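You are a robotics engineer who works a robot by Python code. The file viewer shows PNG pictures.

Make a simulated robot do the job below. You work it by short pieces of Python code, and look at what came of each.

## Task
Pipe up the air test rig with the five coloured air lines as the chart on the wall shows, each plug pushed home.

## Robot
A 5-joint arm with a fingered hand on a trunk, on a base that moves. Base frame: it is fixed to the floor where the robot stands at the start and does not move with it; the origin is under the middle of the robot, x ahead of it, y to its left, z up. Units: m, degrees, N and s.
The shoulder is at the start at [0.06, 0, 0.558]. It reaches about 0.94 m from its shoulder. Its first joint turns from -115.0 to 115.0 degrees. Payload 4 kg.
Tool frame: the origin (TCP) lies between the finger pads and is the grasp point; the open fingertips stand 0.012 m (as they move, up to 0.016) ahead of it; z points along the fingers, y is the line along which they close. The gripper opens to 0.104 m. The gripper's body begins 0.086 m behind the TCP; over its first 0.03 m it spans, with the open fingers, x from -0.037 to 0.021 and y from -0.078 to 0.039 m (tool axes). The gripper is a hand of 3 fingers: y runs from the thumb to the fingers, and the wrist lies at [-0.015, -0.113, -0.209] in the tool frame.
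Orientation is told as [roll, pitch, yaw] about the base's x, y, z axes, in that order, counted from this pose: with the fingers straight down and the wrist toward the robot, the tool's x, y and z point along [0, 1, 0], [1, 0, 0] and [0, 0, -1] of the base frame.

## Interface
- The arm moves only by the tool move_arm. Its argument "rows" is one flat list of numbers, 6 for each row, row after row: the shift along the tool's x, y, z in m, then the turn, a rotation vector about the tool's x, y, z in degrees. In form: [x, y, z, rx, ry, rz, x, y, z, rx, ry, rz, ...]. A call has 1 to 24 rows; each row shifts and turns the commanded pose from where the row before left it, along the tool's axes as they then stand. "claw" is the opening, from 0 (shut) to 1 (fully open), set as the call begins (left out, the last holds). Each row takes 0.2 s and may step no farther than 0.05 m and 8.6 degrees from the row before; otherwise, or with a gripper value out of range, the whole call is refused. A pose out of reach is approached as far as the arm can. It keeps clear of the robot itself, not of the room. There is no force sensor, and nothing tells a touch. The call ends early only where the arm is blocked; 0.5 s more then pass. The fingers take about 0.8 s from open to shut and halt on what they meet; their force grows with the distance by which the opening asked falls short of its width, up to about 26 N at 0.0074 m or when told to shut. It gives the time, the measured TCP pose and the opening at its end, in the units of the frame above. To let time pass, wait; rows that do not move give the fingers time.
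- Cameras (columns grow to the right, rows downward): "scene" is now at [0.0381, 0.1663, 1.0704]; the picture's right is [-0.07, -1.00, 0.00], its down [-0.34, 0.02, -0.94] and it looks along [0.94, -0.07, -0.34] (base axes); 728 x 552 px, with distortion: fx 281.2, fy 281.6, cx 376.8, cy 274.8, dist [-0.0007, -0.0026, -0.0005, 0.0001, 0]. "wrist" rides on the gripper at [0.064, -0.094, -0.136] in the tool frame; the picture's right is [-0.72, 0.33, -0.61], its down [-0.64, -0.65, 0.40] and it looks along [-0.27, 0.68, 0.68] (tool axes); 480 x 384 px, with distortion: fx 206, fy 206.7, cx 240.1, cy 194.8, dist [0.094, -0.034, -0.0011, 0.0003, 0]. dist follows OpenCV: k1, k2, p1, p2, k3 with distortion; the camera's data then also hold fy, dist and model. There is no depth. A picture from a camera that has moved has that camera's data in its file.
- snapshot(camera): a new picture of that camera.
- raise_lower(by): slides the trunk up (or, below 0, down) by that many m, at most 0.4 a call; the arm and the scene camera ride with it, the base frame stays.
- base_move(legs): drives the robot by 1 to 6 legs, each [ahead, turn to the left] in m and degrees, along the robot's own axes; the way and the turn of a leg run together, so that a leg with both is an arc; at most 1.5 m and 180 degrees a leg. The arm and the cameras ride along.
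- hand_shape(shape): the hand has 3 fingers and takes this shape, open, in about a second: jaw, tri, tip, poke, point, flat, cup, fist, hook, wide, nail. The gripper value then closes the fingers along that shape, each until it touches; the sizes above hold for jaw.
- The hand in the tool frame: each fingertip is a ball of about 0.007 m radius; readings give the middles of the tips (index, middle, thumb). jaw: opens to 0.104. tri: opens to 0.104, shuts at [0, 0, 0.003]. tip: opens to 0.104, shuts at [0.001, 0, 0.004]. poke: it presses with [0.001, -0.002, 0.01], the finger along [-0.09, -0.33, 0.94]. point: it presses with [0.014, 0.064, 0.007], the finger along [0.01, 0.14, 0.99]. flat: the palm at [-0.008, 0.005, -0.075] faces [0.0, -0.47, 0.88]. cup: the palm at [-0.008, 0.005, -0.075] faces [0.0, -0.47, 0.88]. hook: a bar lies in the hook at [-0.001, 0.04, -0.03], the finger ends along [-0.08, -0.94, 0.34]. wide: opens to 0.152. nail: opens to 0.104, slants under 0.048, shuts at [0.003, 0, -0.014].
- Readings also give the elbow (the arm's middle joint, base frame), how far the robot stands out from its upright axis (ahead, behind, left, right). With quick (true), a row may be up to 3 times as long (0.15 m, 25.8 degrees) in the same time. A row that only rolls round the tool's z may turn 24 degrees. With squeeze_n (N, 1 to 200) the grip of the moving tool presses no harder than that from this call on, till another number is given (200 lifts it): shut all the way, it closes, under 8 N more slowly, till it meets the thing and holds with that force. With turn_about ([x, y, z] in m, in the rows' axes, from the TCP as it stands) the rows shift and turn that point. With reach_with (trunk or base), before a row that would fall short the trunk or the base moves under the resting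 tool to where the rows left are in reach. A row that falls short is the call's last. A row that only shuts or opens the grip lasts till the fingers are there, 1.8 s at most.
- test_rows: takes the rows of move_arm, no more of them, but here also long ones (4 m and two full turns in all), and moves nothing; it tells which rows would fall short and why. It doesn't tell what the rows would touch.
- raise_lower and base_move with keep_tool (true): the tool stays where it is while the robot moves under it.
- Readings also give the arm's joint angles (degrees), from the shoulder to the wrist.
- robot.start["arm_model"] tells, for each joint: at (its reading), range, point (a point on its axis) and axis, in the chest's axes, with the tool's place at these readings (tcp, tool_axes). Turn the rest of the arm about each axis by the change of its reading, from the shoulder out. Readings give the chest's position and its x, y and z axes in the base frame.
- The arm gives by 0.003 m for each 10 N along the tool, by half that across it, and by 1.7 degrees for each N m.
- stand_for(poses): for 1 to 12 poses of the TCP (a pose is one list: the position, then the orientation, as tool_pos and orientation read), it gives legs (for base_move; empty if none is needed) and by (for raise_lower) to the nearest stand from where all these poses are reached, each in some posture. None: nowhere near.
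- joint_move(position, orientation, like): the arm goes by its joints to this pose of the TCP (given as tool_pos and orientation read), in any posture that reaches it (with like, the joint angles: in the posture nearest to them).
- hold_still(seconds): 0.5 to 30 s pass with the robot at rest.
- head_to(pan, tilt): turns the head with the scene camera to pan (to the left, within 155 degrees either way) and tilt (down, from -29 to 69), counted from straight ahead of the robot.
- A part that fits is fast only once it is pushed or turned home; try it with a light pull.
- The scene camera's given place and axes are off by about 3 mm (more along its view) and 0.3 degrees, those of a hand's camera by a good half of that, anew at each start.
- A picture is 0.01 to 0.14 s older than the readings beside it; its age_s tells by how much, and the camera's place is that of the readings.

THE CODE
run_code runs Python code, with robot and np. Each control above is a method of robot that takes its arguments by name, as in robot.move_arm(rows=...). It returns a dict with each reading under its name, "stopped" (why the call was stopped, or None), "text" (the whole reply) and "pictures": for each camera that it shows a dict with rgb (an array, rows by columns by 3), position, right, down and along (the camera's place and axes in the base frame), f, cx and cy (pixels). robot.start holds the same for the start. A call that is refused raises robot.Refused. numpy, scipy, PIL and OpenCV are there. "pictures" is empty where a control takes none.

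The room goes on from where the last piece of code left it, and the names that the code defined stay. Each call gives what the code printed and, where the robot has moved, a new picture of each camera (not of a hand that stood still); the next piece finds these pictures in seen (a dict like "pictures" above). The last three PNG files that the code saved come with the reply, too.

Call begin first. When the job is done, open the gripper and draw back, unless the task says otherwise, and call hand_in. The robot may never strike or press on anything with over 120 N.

Request:
begin()

```text
The code runs in /workdir/runs/start0.
time: 0.0
tool_pos: [0.1377, 0.2798, 1.2122]
orientation: [10.6, -56.6, 63.4]
opening: 0.1035
shape: jaw
fingertips: [[0.0064, 0.0579, 0.0034], [-0.0101, 0.0591, 0.0042], [-0.0002, -0.0589, 0.0019]]
joint angles: [-71.8, -17.8, 0.0, 43.6, 0.0, 60.1, 5.6]
elbow: [0.037, -0.0648, 0.8922]
trunk travel left (down, up): [-0.071, 0.919]
robot x, y, heading: [0.0032, -0.0035, 0.3]
stands out: [0.287, 0.286, 0.326, 0.326]
chest position: [0.0017, -0.0004, 0.5583]
chest axes: [[1.0, 0.0, -0.0039], [0.0, 1.0, -0.0001], [0.0039, 0.0001, 1.0]]
head pan, tilt: [-4.0, 19.6]
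at 0 s; pictures: scene, wrist
```

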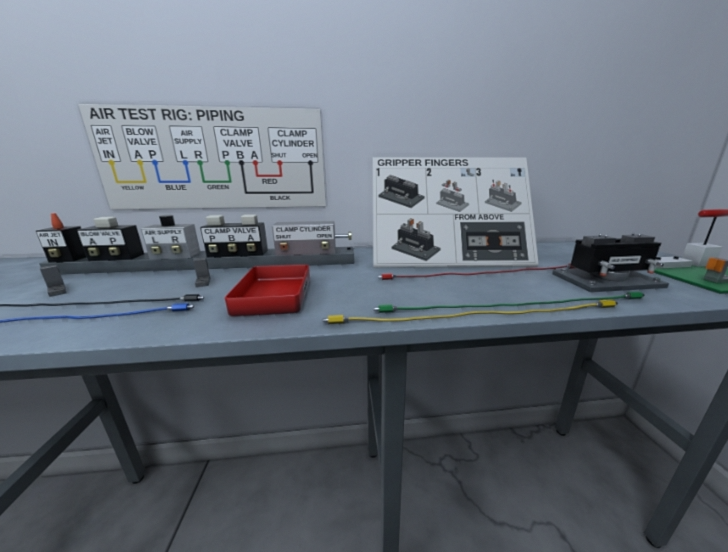

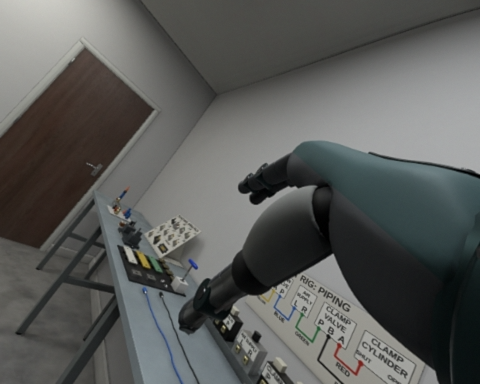

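```python
import json
s=robot.start
for k,v in s.items():
    if k not in('pictures',): print(k, v)
for c,p in s['pictures'].items():
    print(c,{k:(v if k!='rgb' else v.shape) for k,v in p.items()})
from PIL import Image
im=Image.fromarray(s['pictures']['scene']['rgb'])
im.crop((20,80,380,340)).resize((1440,1040),Image.LANCZOS).save('a.png')
print([m for m in dir(robot) if not m.startswith('_')])
```

```text
stopped None
text time: 0.0
tool_pos: [0.1377, 0.2798, 1.2122]
orientation: [10.6, -56.6, 63.4]
opening: 0.1035
shape: jaw
fingertips: [[0.0064, 0.0579, 0.0034], [-0.0101, 0.0591, 0.0042], [-0.0002, -0.0589, 0.0019]]
joint angles: [-71.8, -17.8, 0.0, 43.6, 0.0, 60.1, 5.6]
elbow: [0.037, -0.0648, 0.8922]
trunk travel left (down, up): [-0.071, 0.919]
robot x, y, heading: [0.0032, -0.0035, 0.3]
stands out: [0.287, 0.286, 0.326, 0.326]
chest position: [0.0017, -0.0004, 0.5583]
chest axes: [[1.0, 0.0, -0.0039], [0.0, 1.0, -0.0001], [0.0039, 0.0001, 1.0]]
head pan, tilt: [-4.0, 19.6]
time 0.0
tool_pos [0.1377, 0.2798, 1.2122]
orientation [10.6, -56.6, 63.4]
opening 0.1035
shape jaw
fingertips [[0.0064, 0.0579, 0.0034], [-0.0101, 0.0591, 0.0042], [-0.0002, -0.0589, 0.0019]]
joint angles [-71.8, -17.8, 0.0, 43.6, 0.0, 60.1, 5.6]
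elbow [0.037, -0.0648, 0.8922]
trunk travel left (down, up) [-0.071, 0.919]
robot x, y, heading [0.0032, -0.0035, 0.3]
stands out [0.287, 0.286, 0.326, 0.326]
chest position [0.0017, -0.0004, 0.5583]
chest axes [[1.0, 0.0, -0.0039], [0.0, 1.0, -0.0001], [0.0039, 0.0001, 1.0]]
head pan, tilt [-4.0, 19.6]
arm_model {'at': [-71.75, -17.82, 0.0, 43.58, 0.0, 60.11, 5.61], 'range': [[-112.0, 112.0], [-18.0, 155.0], [0.0, 0.0], [2.0, 147.0], [0.0, 0.0], [-115.0, 115.0], [-172.0, 172.0]], 'point': [[0.0582, 0.0, -0.1005], [0.0578, 0.0, -0.0005], [0.0477, -0.0296, 0.0964], [0.0351, -0.0649, 0.334], [0.0396, -0.0501, 0.4524], [0.0716, 0.0494, 0.6698], [0.0934, 0.1157, 0.6749]], 'axis': [[0.0039, 0.0001, -1.0], [-0.9497, 0.3131, -0.0037], [0.0, 0.0, 0.0], [-0.9497, 0.3131, -0.0037], [0.0, 0.0, 0.0], [-0.9497, 0.3131, -0.0037], [0.312, 0.9472, 0.0735]], 'slides': [False, False, False, False, False, False, False], 'tcp': [0.1283, 0.2805, 0.6534], 'tool_axes': [[-0.9477, 0.3049, 0.0938], [0.2409, 0.4911, 0.8372], [0.2092, 0.816, -0.5388]]}
scene {'position': array([0.0381, 0.1663, 1.0704]), 'right': array([-7.040e-02, -9.975e-01,  4.000e-04]), 'down': array([-0.3379,  0.0235, -0.9409]), 'along': array([ 0.9386, -0.0663, -0.3387]), 'f': 281.2, 'cx': 376.8, 'cy': 274.8, 'fy': 281.6, 'dist': array([-0.0007, -0.0026, -0.0005,  0.0001,  0.    ]), 'model': 'radial', 'age_s': 0.049, 'rgb': (552, 728, 3)}
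wrist {'position': array([0.0272, 0.1438, 1.213 ]), 'right': array([ 0.6359, -0.5593,  0.5317]), 'down': array([ 0.5281, -0.1869, -0.8284]), 'along': array([0.5628, 0.8075, 0.1765]), 'f': 206.0, 'cx': 240.1, 'cy': 194.8, 'fy': 206.7, 'dist': array([ 0.094 , -0.034 , -0.0011,  0.0003,  0.    ]), 'model': 'radial', 'age_s': 0.046, 'rgb': (384, 480, 3)}
['Refused', 'start']
at 0 s; pictures: a.png
```

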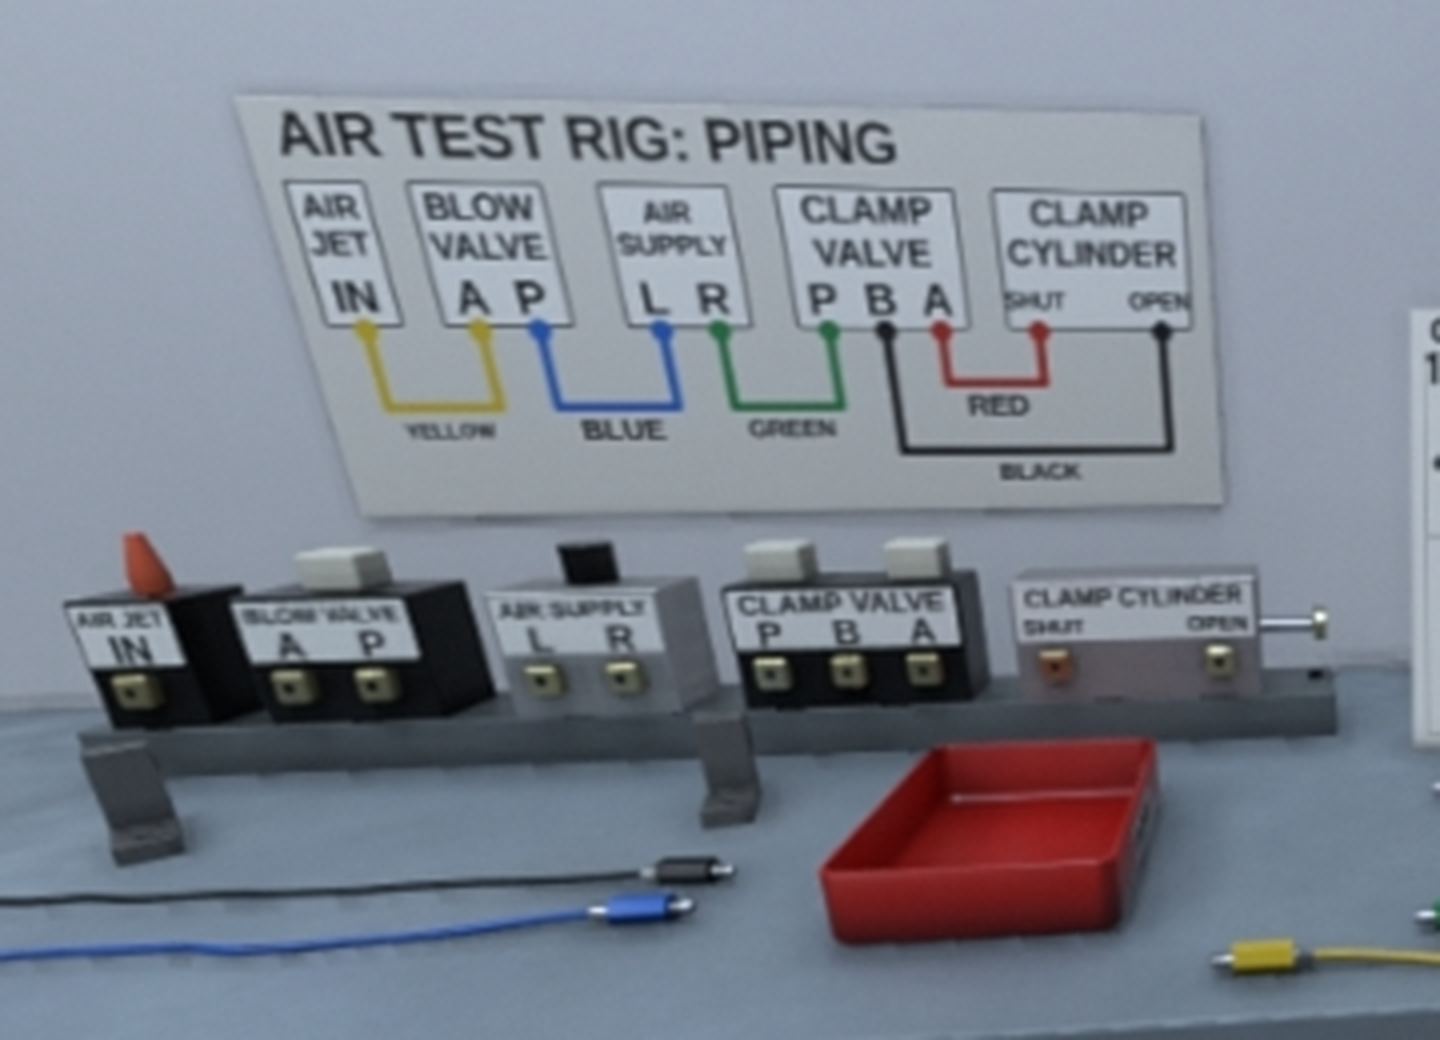

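```python
import cv2
from scipy.spatial.transform import Rotation as Rot
PICS={}
def snap(cam,name=None):
    r=robot.snapshot(camera=cam)
    p=r['pictures'][cam]
    if name: PICS[name]=p
    return p
def save(p,fn,box=None,sc=1):
    im=Image.fromarray(p['rgb'])
    if box: im=im.crop(box)
    if sc!=1: im=im.resize((int(im.width*sc),int(im.height*sc)),Image.BICUBIC)
    im.save(fn)
def Kof(p): return np.array([[p['f'],0,p['cx']],[0,p.get('fy',p['f']),p['cy']],[0,0,1.]])
def Rof(p): return np.array([p['right'],p['down'],p['along']])
def ray(p,u,v):
    n=cv2.undistortPoints(np.array([[[u,v]]],float),Kof(p),np.array(p['dist'],float))[0,0]
    d=Rof(p).T@np.array([n[0],n[1],1]); return np.array(p['position']),d/np.linalg.norm(d)
def proj(p,X):
    X=np.atleast_2d(np.array(X,float)); c=(X-np.array(p['position']))@Rof(p).T
    uv,_=cv2.projectPoints(c,np.zeros(3),np.zeros(3),Kof(p),np.array(p['dist'],float))
    return uv[:,0,:].squeeze()
def onz(p,u,v,z):
    o,d=ray(p,u,v); return o+d*(z-o[2])/d[2]
def tri(obs):
    A=np.zeros((3,3));b=np.zeros(3);rs=[]
    for p,u,v in obs:
        o,d=ray(p,u,v);M=np.eye(3)-np.outer(d,d);A+=M;b+=M@o;rs.append((o,d))
    X=np.linalg.solve(A,b)
    return X,[round(float(np.linalg.norm(np.cross(X-o,d))),4) for o,d in rs]
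np.set_printoptions(precision=4,suppress=True,linewidth=160)
PICS['s0']=s['pictures']['scene']
r=robot.head_to(pan=40,tilt=25); print(r['text'])
save(snap('scene','s1'),'a.png',sc=1.5)
r=robot.head_to(pan=-35,tilt=25)
save(snap('scene','s2'),'b.png',sc=1.5)
r=robot.head_to(pan=10,tilt=25)
```

```text
time: 1.5
tool_pos: [0.1379, 0.2798, 1.2121]
orientation: [10.7, -56.6, 63.3]
opening: 0.1035
shape: jaw
fingertips: [[0.0064, 0.0579, 0.0034], [-0.0101, 0.0591, 0.0042], [-0.0002, -0.0589, 0.0019]]
joint angles: [-71.7, -17.8, 0.0, 43.6, 0.0, 60.1, 5.7]
elbow: [0.037, -0.0648, 0.8922]
trunk travel left (down, up): [-0.071, 0.919]
robot x, y, heading: [0.0032, -0.0035, 0.3]
stands out: [0.287, 0.286, 0.326, 0.326]
chest position: [0.0017, -0.0004, 0.5583]
chest axes: [[1.0, 0.0, -0.0039], [0.0, 1.0, -0.0001], [0.0039, 0.0001, 1.0]]
head pan, tilt: [40.0, 25.0]
at 5 s; pictures: scene, wrist, a.png, b.png
```

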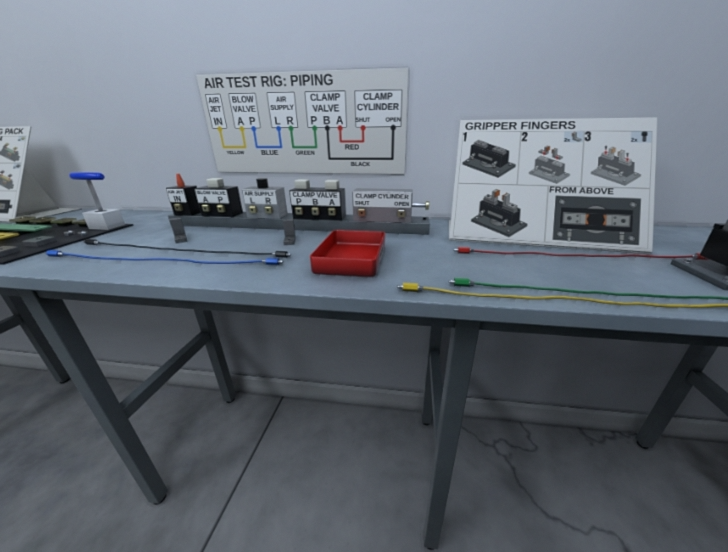

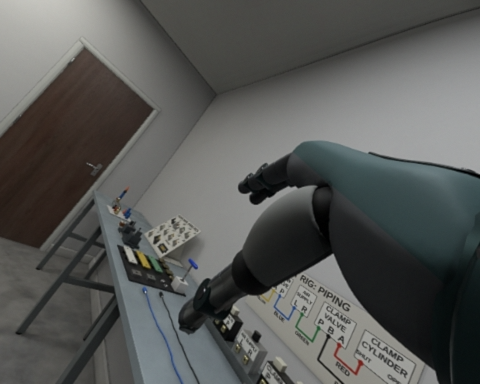

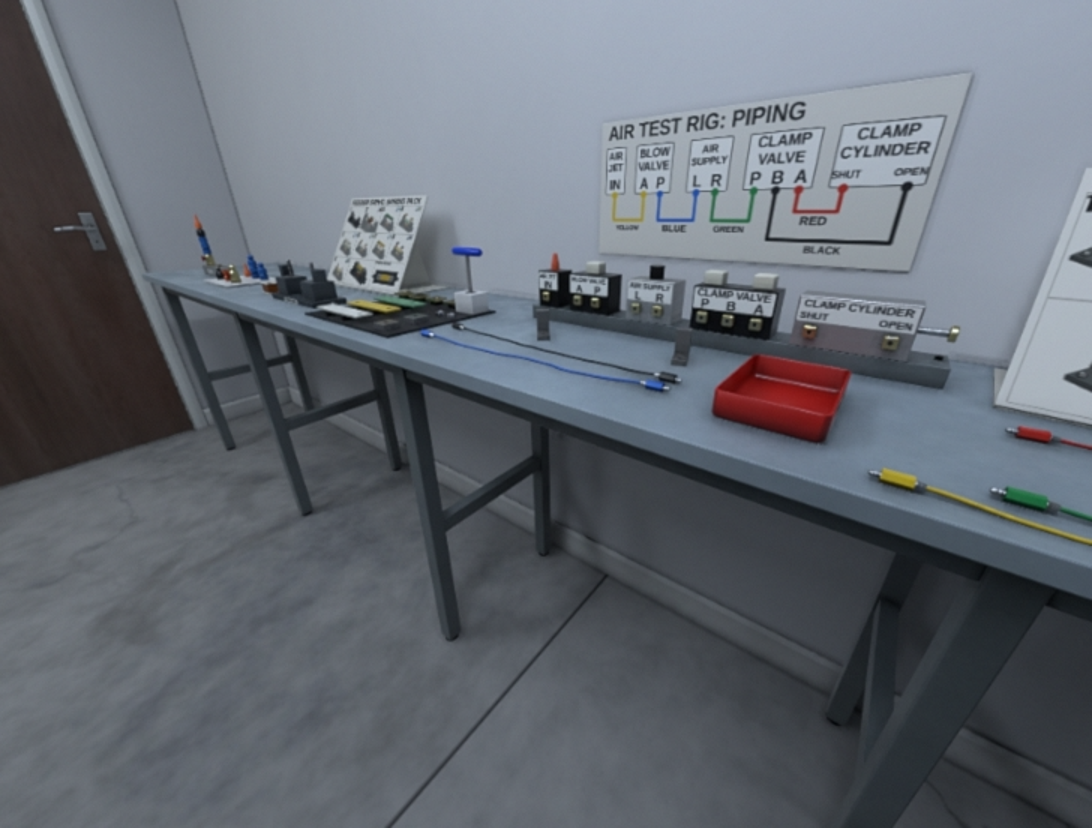

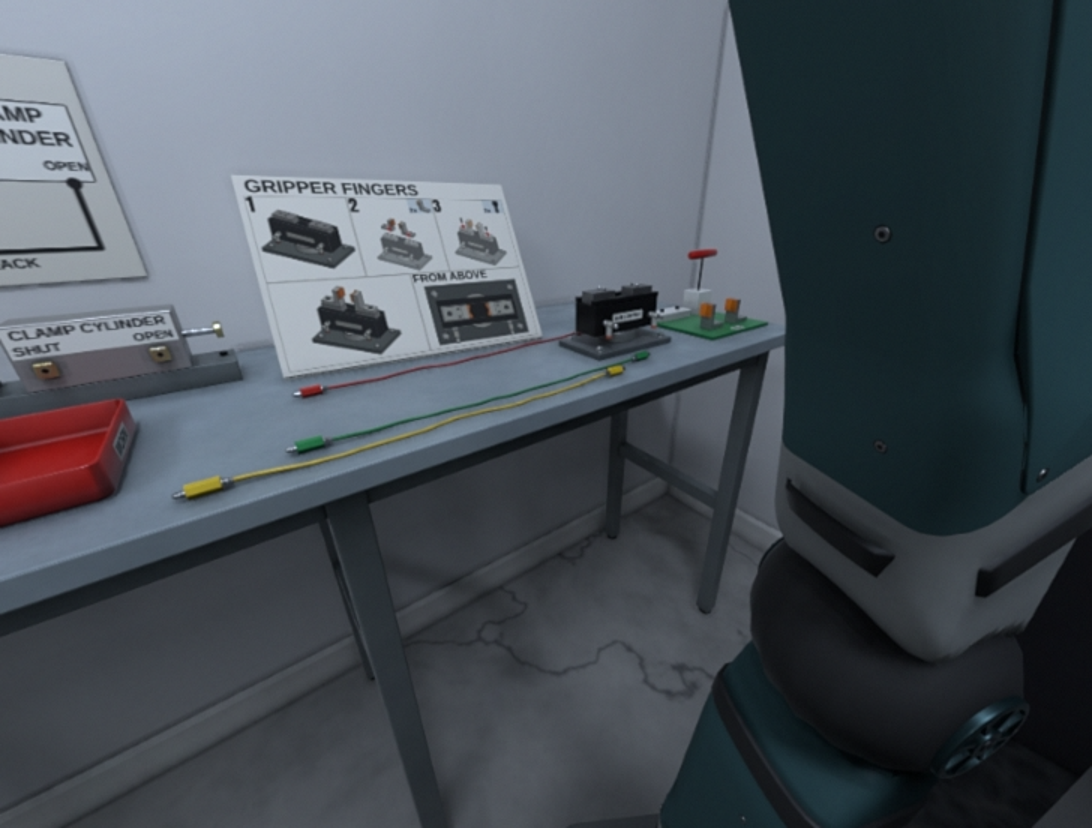

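```python
PICS['s3']=snap('scene')
r=robot.raise_lower(by=0.35); print(r['text'])
r=robot.head_to(pan=25,tilt=42)
save(snap('scene','s4'),'a.png',sc=2)
r=robot.head_to(pan=-22,tilt=42)
save(snap('scene','s5'),'b.png',sc=2)
r=robot.head_to(pan=10,tilt=40)
```

```text
time: 9.8
tool_pos: [0.1391, 0.2808, 1.5622]
orientation: [10.8, -56.5, 63.2]
opening: 0.1035
shape: jaw
fingertips: [[0.0064, 0.0579, 0.0034], [-0.0101, 0.0591, 0.0042], [-0.0002, -0.0589, 0.0019]]
joint angles: [-71.8, -17.3, 0.0, 42.6, 0.0, 60.6, 5.7]
elbow: [0.0385, -0.0602, 1.2424]
trunk travel left (down, up): [-0.421, 0.569]
robot x, y, heading: [0.0032, -0.0035, 0.3]
stands out: [0.287, 0.286, 0.326, 0.326]
chest position: [0.0034, -0.0001, 0.9073]
chest axes: [[1.0, 0.0, -0.0039], [0.0, 1.0, 0.0001], [0.0039, -0.0001, 1.0]]
head pan, tilt: [10.0, 25.0]
at 14 s; pictures: scene, wrist, a.png, b.png
```

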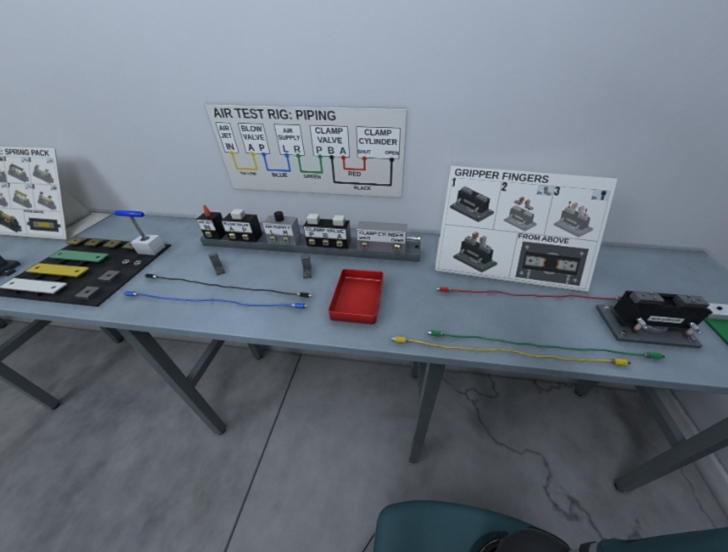

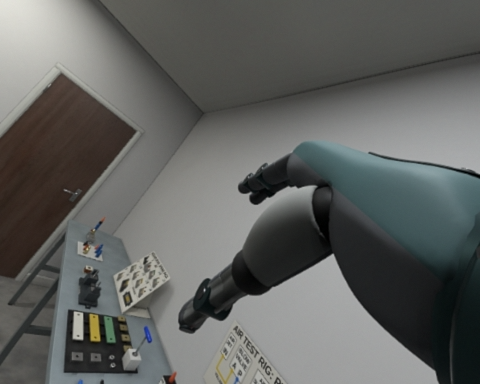

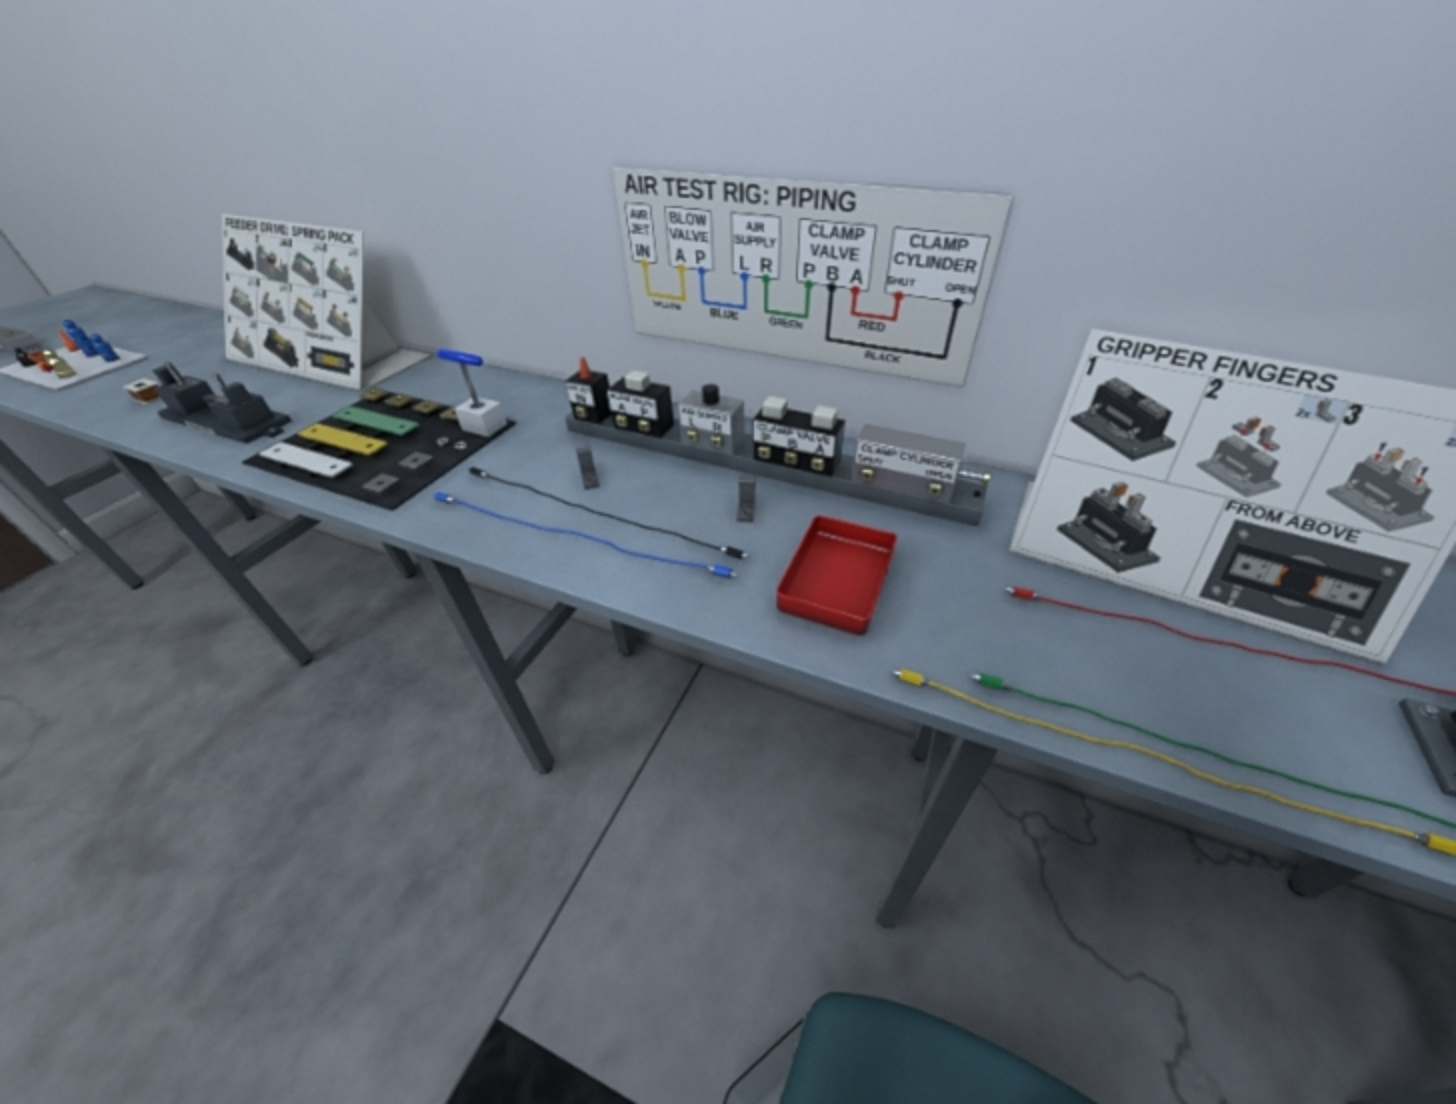

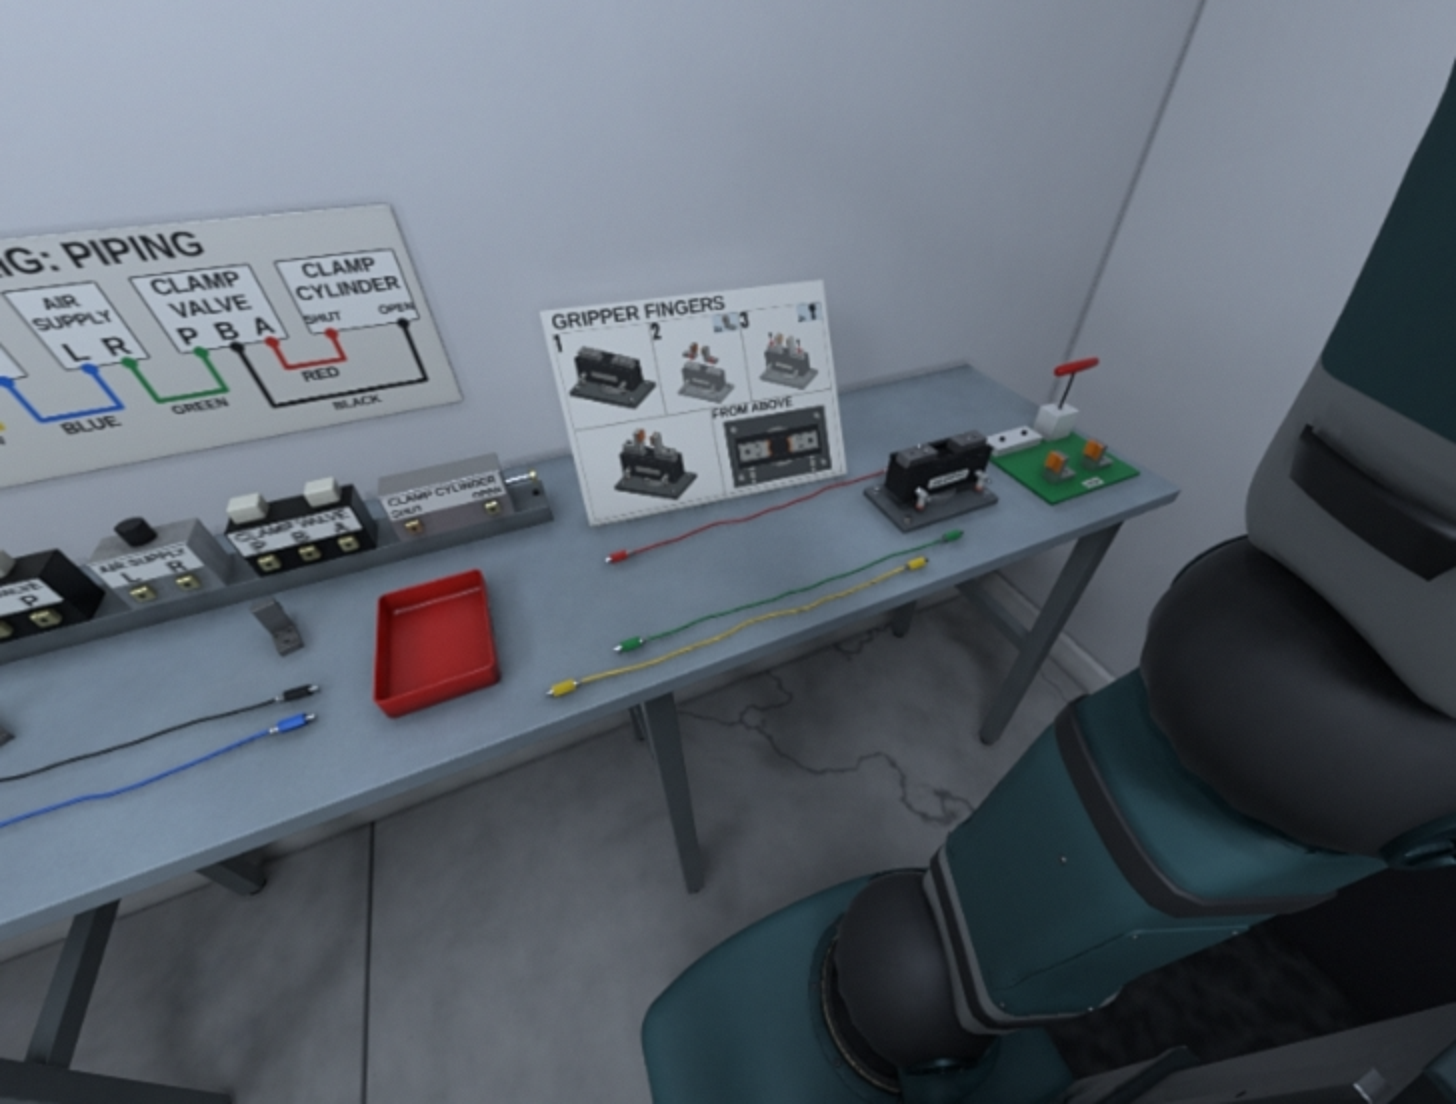

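```python
PICS['s6']=seen['scene']
from PIL import ImageDraw
def zoom(p,box,sc,fn,grid=10,marks=None,gamma=1.0):
    a=p['rgb']
    if gamma!=1: a=(255*(a/255.)**gamma).astype(np.uint8)
    im=Image.fromarray(a).crop(box); im=im.resize((int(im.width*sc),int(im.height*sc)),Image.BICUBIC)
    d=ImageDraw.Draw(im)
    if grid:
        for u in range((box[0]//grid+1)*grid,box[2],grid):
            x=(u-box[0]+.5)*sc; d.line([(x,0),(x,8)],fill=(255,255,0)); d.text((x+2,8),str(u),fill=(255,255,0))
        for v in range((box[1]//grid+1)*grid,box[3],grid):
            y=(v-box[1]+.5)*sc; d.line([(0,y),(8,y)],fill=(255,255,0)); d.text((10,y-5),str(v),fill=(255,255,0))
    if marks is not None:
        for (u,v) in np.atleast_2d(marks):
            x=(u-box[0]+.5)*sc;y=(v-box[1]+.5)*sc
            d.line([(x-4,y),(x+4,y)],fill=(255,0,255));d.line([(x,y-4),(x,y+4)],fill=(255,0,255))
    im.save(fn)
zoom(PICS['s3'],(150,160,490,310),4,'a.png',20)
zoom(PICS['s6'],(150,190,490,360),4,'b.png',20)
```

```text
at 14 s; pictures: a.png, b.png
```

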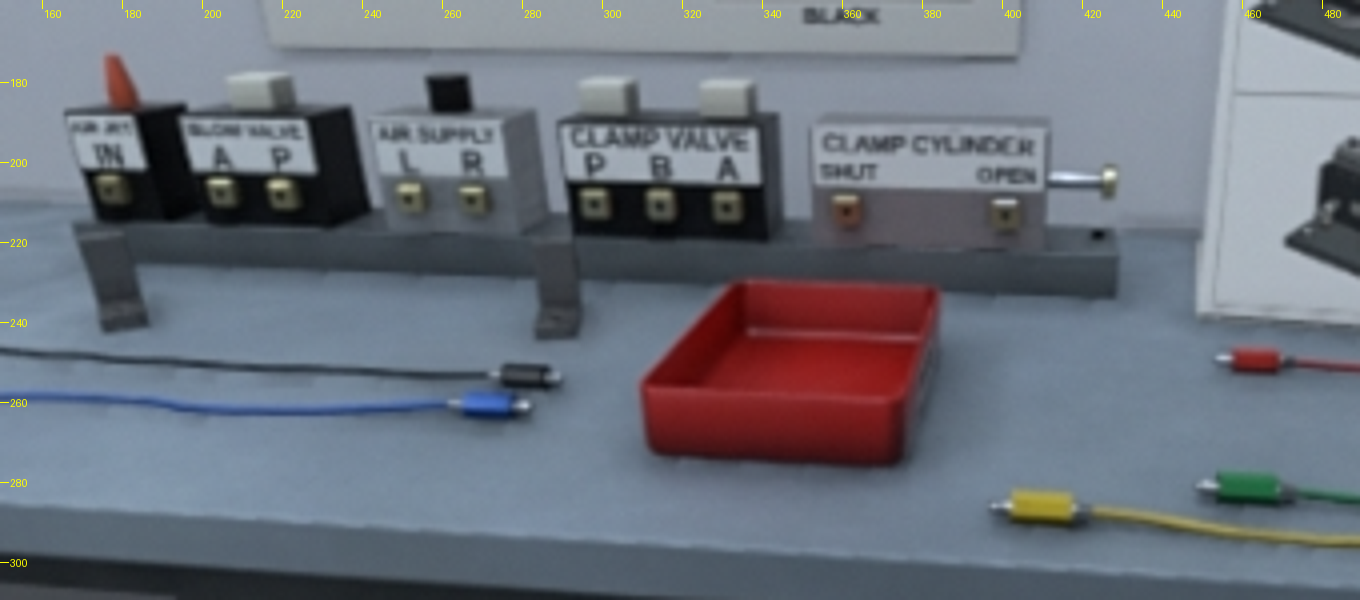

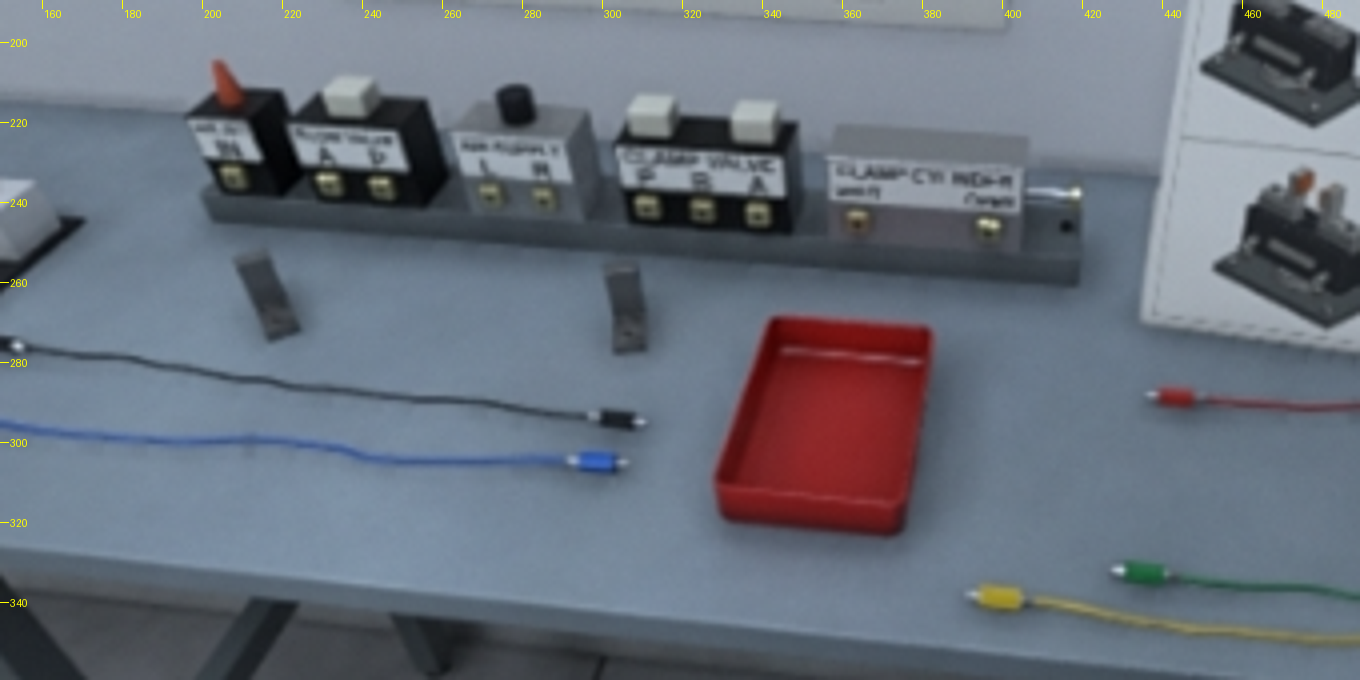

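```python
def Z(x,y,box,sc): return (box[0]+x/sc-.5, box[1]+y/sc-.5)
b3=(150,160);b6=(150,190)
pts={'IN':((108,190),(232,178)),'bA':((218,193),(327,184)),'bP':((281,195),(381,188)),'L':((409,198),(489,196)),'R':((472,201),(543,200)),
'cP':((595,204),(647,208)),'cB':((660,206),(702,211)),'cA':((727,208),(757,214)),'SHUT':((846,212),(857,222)),'OPEN':((1005,215),(988,228)),
'blk':((525,376),(617,419)),'blu':((487,405),(598,462)),'yel':((1042,507),(1000,598)),'grn':((1247,488),(1146,573)),'red':((1257,360),(1177,397)),
'trayFL':((642,385),(716,483)),'trayFR':((903,397),(906,502)),'trayBL':((738,282),(771,318)),'trayBR':((938,288),(932,328)),
'clip1top':((100,233),(252,257)),'clip1foot':((124,329),(284,336)),'clip2top':((555,240),(622,265)),'clip2foot':((557,337),(630,352)),'railR':((1116,296),(1078,283)),'jet':((112,56),(219,61))}
W={}
for k,(a,b) in pts.items():
    X,e=tri([(PICS['s3'],*Z(*a,b3,4)),(PICS['s6'],*Z(*b,b6,4))]);W[k]=X;print(k,X,e)
```

```text
IN [0.6991 0.8593 0.9025] [0.0003, 0.0003]
bA [0.7045 0.7792 0.9022] [0.0002, 0.0002]
bP [0.7068 0.7337 0.902 ] [0.0002, 0.0002]
L [0.7104 0.6428 0.9025] [0.0008, 0.0008]
R [0.7137 0.5996 0.9015] [0.0005, 0.0005]
cP [0.7159 0.5148 0.9022] [0.0005, 0.0005]
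cB [0.7199 0.472  0.9017] [0.0002, 0.0002]
cA [0.7242 0.429  0.9011] [0.0006, 0.0006]
SHUT [0.7269 0.3512 0.901 ] [0.0001, 0.0001]
OPEN [0.7363 0.2517 0.9008] [0.0002, 0.0002]
blk [0.5345 0.4776 0.8548] [0.0003, 0.0003]
blu [0.4932 0.4751 0.8557] [0.0004, 0.0004]
yel [0.4307 0.2057 0.8569] [0.0001, 0.0001]
grn [0.4645 0.1238 0.8555] [0.0005, 0.0005]
red [0.621  0.1047 0.8557] [0.0001, 0.0001]
trayFL [0.4658 0.3831 0.8827] [0.0002, 0.0002]
trayFR [0.4699 0.2678 0.8835] [0.0003, 0.0003]
trayBL [0.6246 0.3915 0.8829] [0.0011, 0.0011]
trayBR [0.6333 0.278  0.8827] [0.0001, 0.0001]
clip1top [0.6092 0.7828 0.898 ] [0.0001, 0.0001]
clip1foot [0.5818 0.7586 0.8482] [0.0002, 0.0002]
clip2top [0.6509 0.5117 0.895 ] [0.0003, 0.0003]
clip2foot [0.6074 0.4963 0.85  ] [0.0007, 0.0007]
railR [0.7489 0.1794 0.8486] [0.0002, 0.0002]
jet [0.7381 0.8628 0.9848] [0.0003, 0.0003]
at 14 s; pictures: none, as the robot has not moved
```

```python
AM=robot.start['arm_model']
JP=np.array(AM['point']);JA=np.array(AM['axis']);Q0=np.array(AM['at']);RNG=np.array(AM['range'])
TCP0=np.array(AM['tcp']);TR0=Rot.from_matrix(np.array(AM['tool_axes']).T).as_matrix()
ACT=[0,1,3,5,6]
R00=np.array([[0,1,0],[1,0,0],[0,0,-1.]]).T
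def ori2R(o): return Rot.from_euler('xyz',o,degrees=True).as_matrix()@R00
def R2ori(R): return Rot.from_matrix(R@R00.T).as_euler('xyz',degrees=True)
print(ori2R(s['orientation']).T, '\n', (np.array(s['chest axes']).T@TR0).T)
def fk_chest(q):
    R=np.eye(3);t=np.zeros(3);pts=[]
    for j in ACT:
        a=JA[j]/np.linalg.norm(JA[j]);Rj=Rot.from_rotvec(a*np.radians(q[j]-Q0[j])).as_matrix()
        pts.append(R@JP[j]+t)
        t=R@(JP[j]-Rj@JP[j])+t;R=R@Rj
    return R@TCP0+t,R@TR0,pts
print(fk_chest([0,0,0,0,0,0,0]))
print('roll axis tool',TR0.T@JA[6],'wrist',TR0.T@(JP[5]-TCP0),TR0.T@(JP[6]-TCP0))
r=robot.head_to(pan=20,tilt=69)
save(snap('scene','s7'),'a.png',sc=1.5)
r=robot.head_to(pan=130,tilt=69)
save(snap('scene','s8'),'b.png',sc=1.5)
r=robot.head_to(pan=10,tilt=40)
p=PICS['s6']
for uv in [(150,326),(300,343),(420,357),(600,380),(728,392),(160,216),(430,236),(700,251)]: print(uv,onz(p,*uv,0.849))
```

```text
[[-0.9477  0.3028  0.1013]
 [ 0.2465  0.4922  0.8348]
 [ 0.203   0.8161 -0.5411]] 
 [[-0.9474  0.3049  0.0975]
 [ 0.2441  0.4911  0.8362]
 [ 0.2071  0.816  -0.5397]]
(array([0.0895, 0.015 , 0.9291]), array([[-0.0001, -0.8011,  0.5986],
       [ 1.    , -0.0001, -0.    ],
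       [ 0.0001,  0.5986,  0.8011]]), [array([ 0.0582,  0.    , -0.1005]), array([ 0.0578,  0.    , -0.0005]), array([ 0.0939, -0.    ,  0.3391]), array([ 0.0551, -0.0002,  0.6936]), array([ 0.0548, -0.0001,  0.7635])])
roll axis tool [0.     0.6018 0.7986] wrist [-0.0152 -0.1134 -0.2093] [-0.0152 -0.0713 -0.1534]
(150, 326) [0.3692 0.81   0.849 ]
(300, 343) [0.3858 0.4303 0.849 ]
(420, 357) [0.3964 0.1562 0.849 ]
(600, 380) [ 0.4052 -0.2112  0.849 ]
(728, 392) [ 0.4199 -0.4538  0.849 ]
(160, 216) [0.8603 1.2017 0.849 ]
(430, 236) [0.8969 0.1499 0.849 ]
(700, 251) [ 0.9586 -0.7315  0.849 ]
at 20 s; pictures: scene, wrist, a.png, b.png
```

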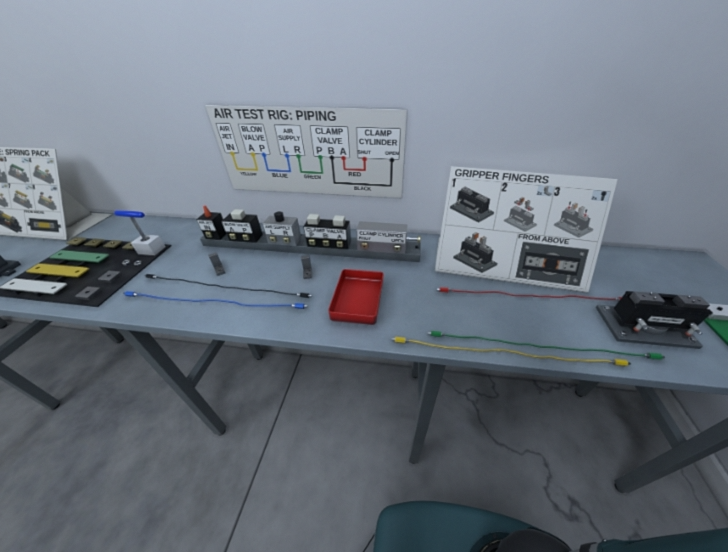

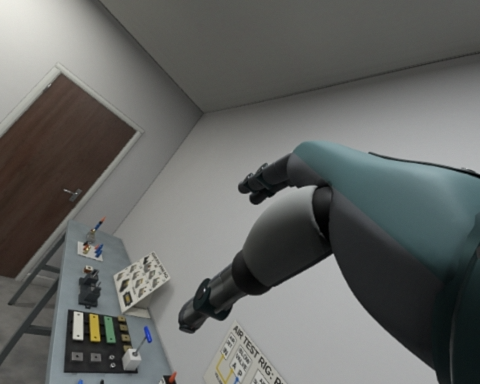

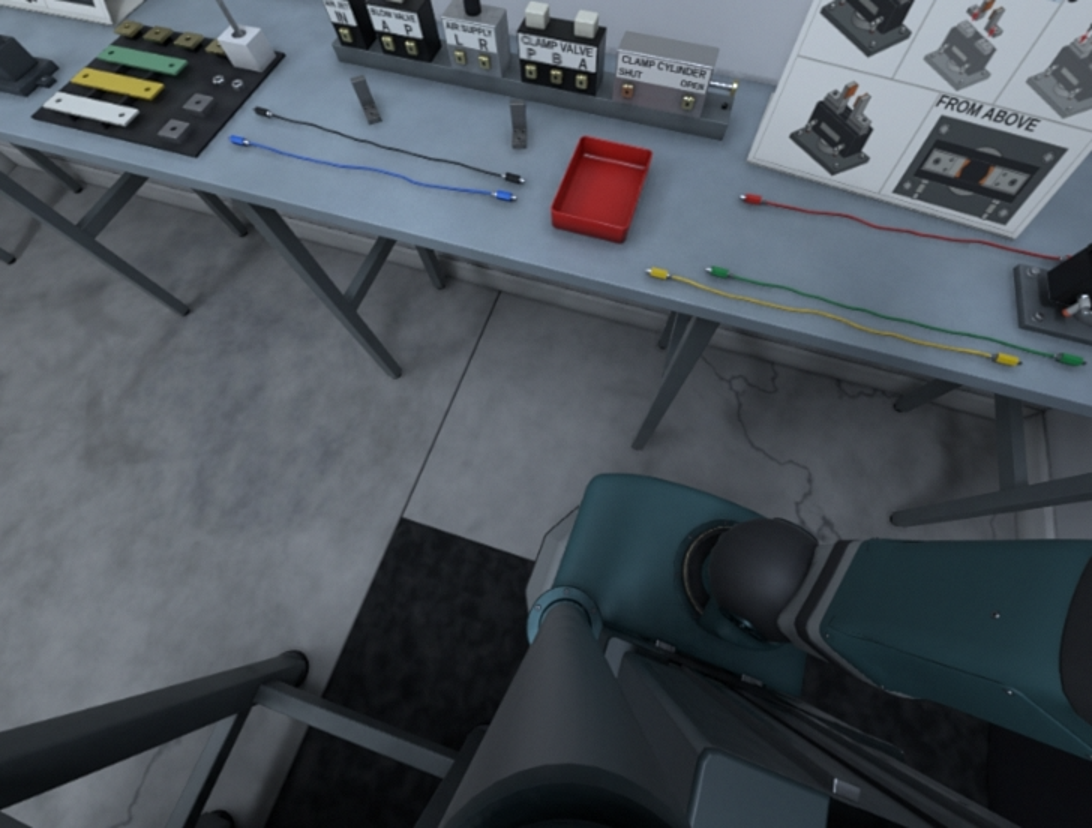

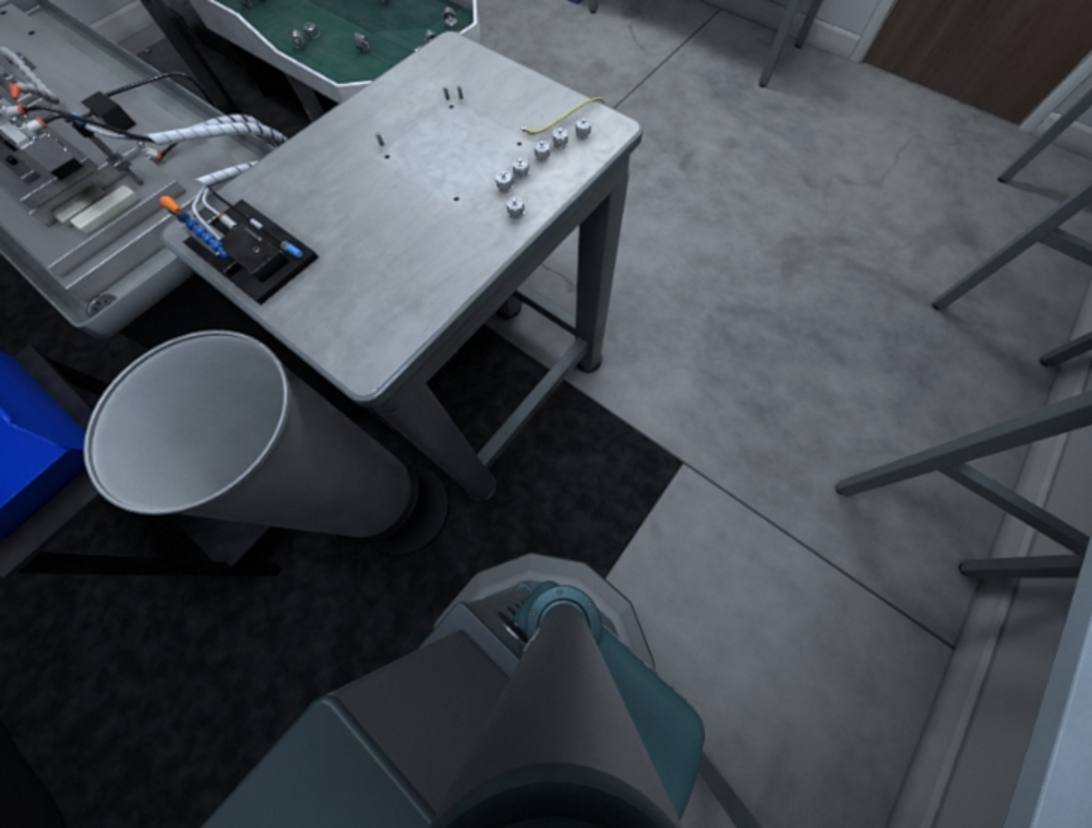

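```python
pan={}
for a in (155,90,-90,-155):
    robot.head_to(pan=a,tilt=50); pan[a]=snap('scene')
robot.head_to(pan=10,tilt=40)
im=Image.new('RGB',(1456,1104))
for i,a in enumerate((155,90,-90,-155)): im.paste(Image.fromarray(pan[a]['rgb']),((i%2)*728,(i//2)*552))
im.save('a.png')
p=PICS['s8']
for nm,uv,z in [('leg1',(483,495),0),('leg2',(590,368),0),('bin',(447,505),0),('binb',(410,553),0),('benchleg',(842,490),0),('benchleg2',(963,568),0),('base',(530,555),0.2),('base',(600,572),0.2),('base',(655,660),0.2),('base',(425,640),0.2),('top1',(365,402),0.85),('top2',(642,130),.85)]:
    print(nm,onz(p,uv[0]/1.5,uv[1]/1.5,z))
p=PICS['s7']
for nm,uv,z in [('legA',(640,447),0),('legB',(397,374),0),('legC',(895,520),0),('plat',(598,476),0.75),('plat',(720,500),0.75)]:
    print(nm,onz(p,uv[0]/1.5,uv[1]/1.5,z))
```

```text
leg1 [-0.454   0.2328  0.    ]
leg2 [-0.477   0.8062  0.    ]
bin [-0.5194  0.1365  0.    ]
binb [-0.5014 -0.0372  0.    ]
benchleg [0.4158 0.9843 0.    ]
benchleg2 [0.8038 1.0028 0.    ]
base [-0.199   0.1973  0.2   ]
base [-0.0349  0.2817  0.2   ]
base [0.1871 0.2121 0.2   ]
base [-0.2634 -0.1122  0.2   ]
top1 [-0.4254  0.2101  0.85  ]
top2 [-0.4536  0.8502  0.85  ]
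legA [0.455  0.0959 0.    ]
legB [0.4184 0.9838 0.    ]
legC [ 0.4995 -0.7199  0.    ]
plat [0.1388 0.194  0.75  ]
plat [0.1651 0.0214 0.75  ]
at 32 s; pictures: scene, wrist, a.png
```

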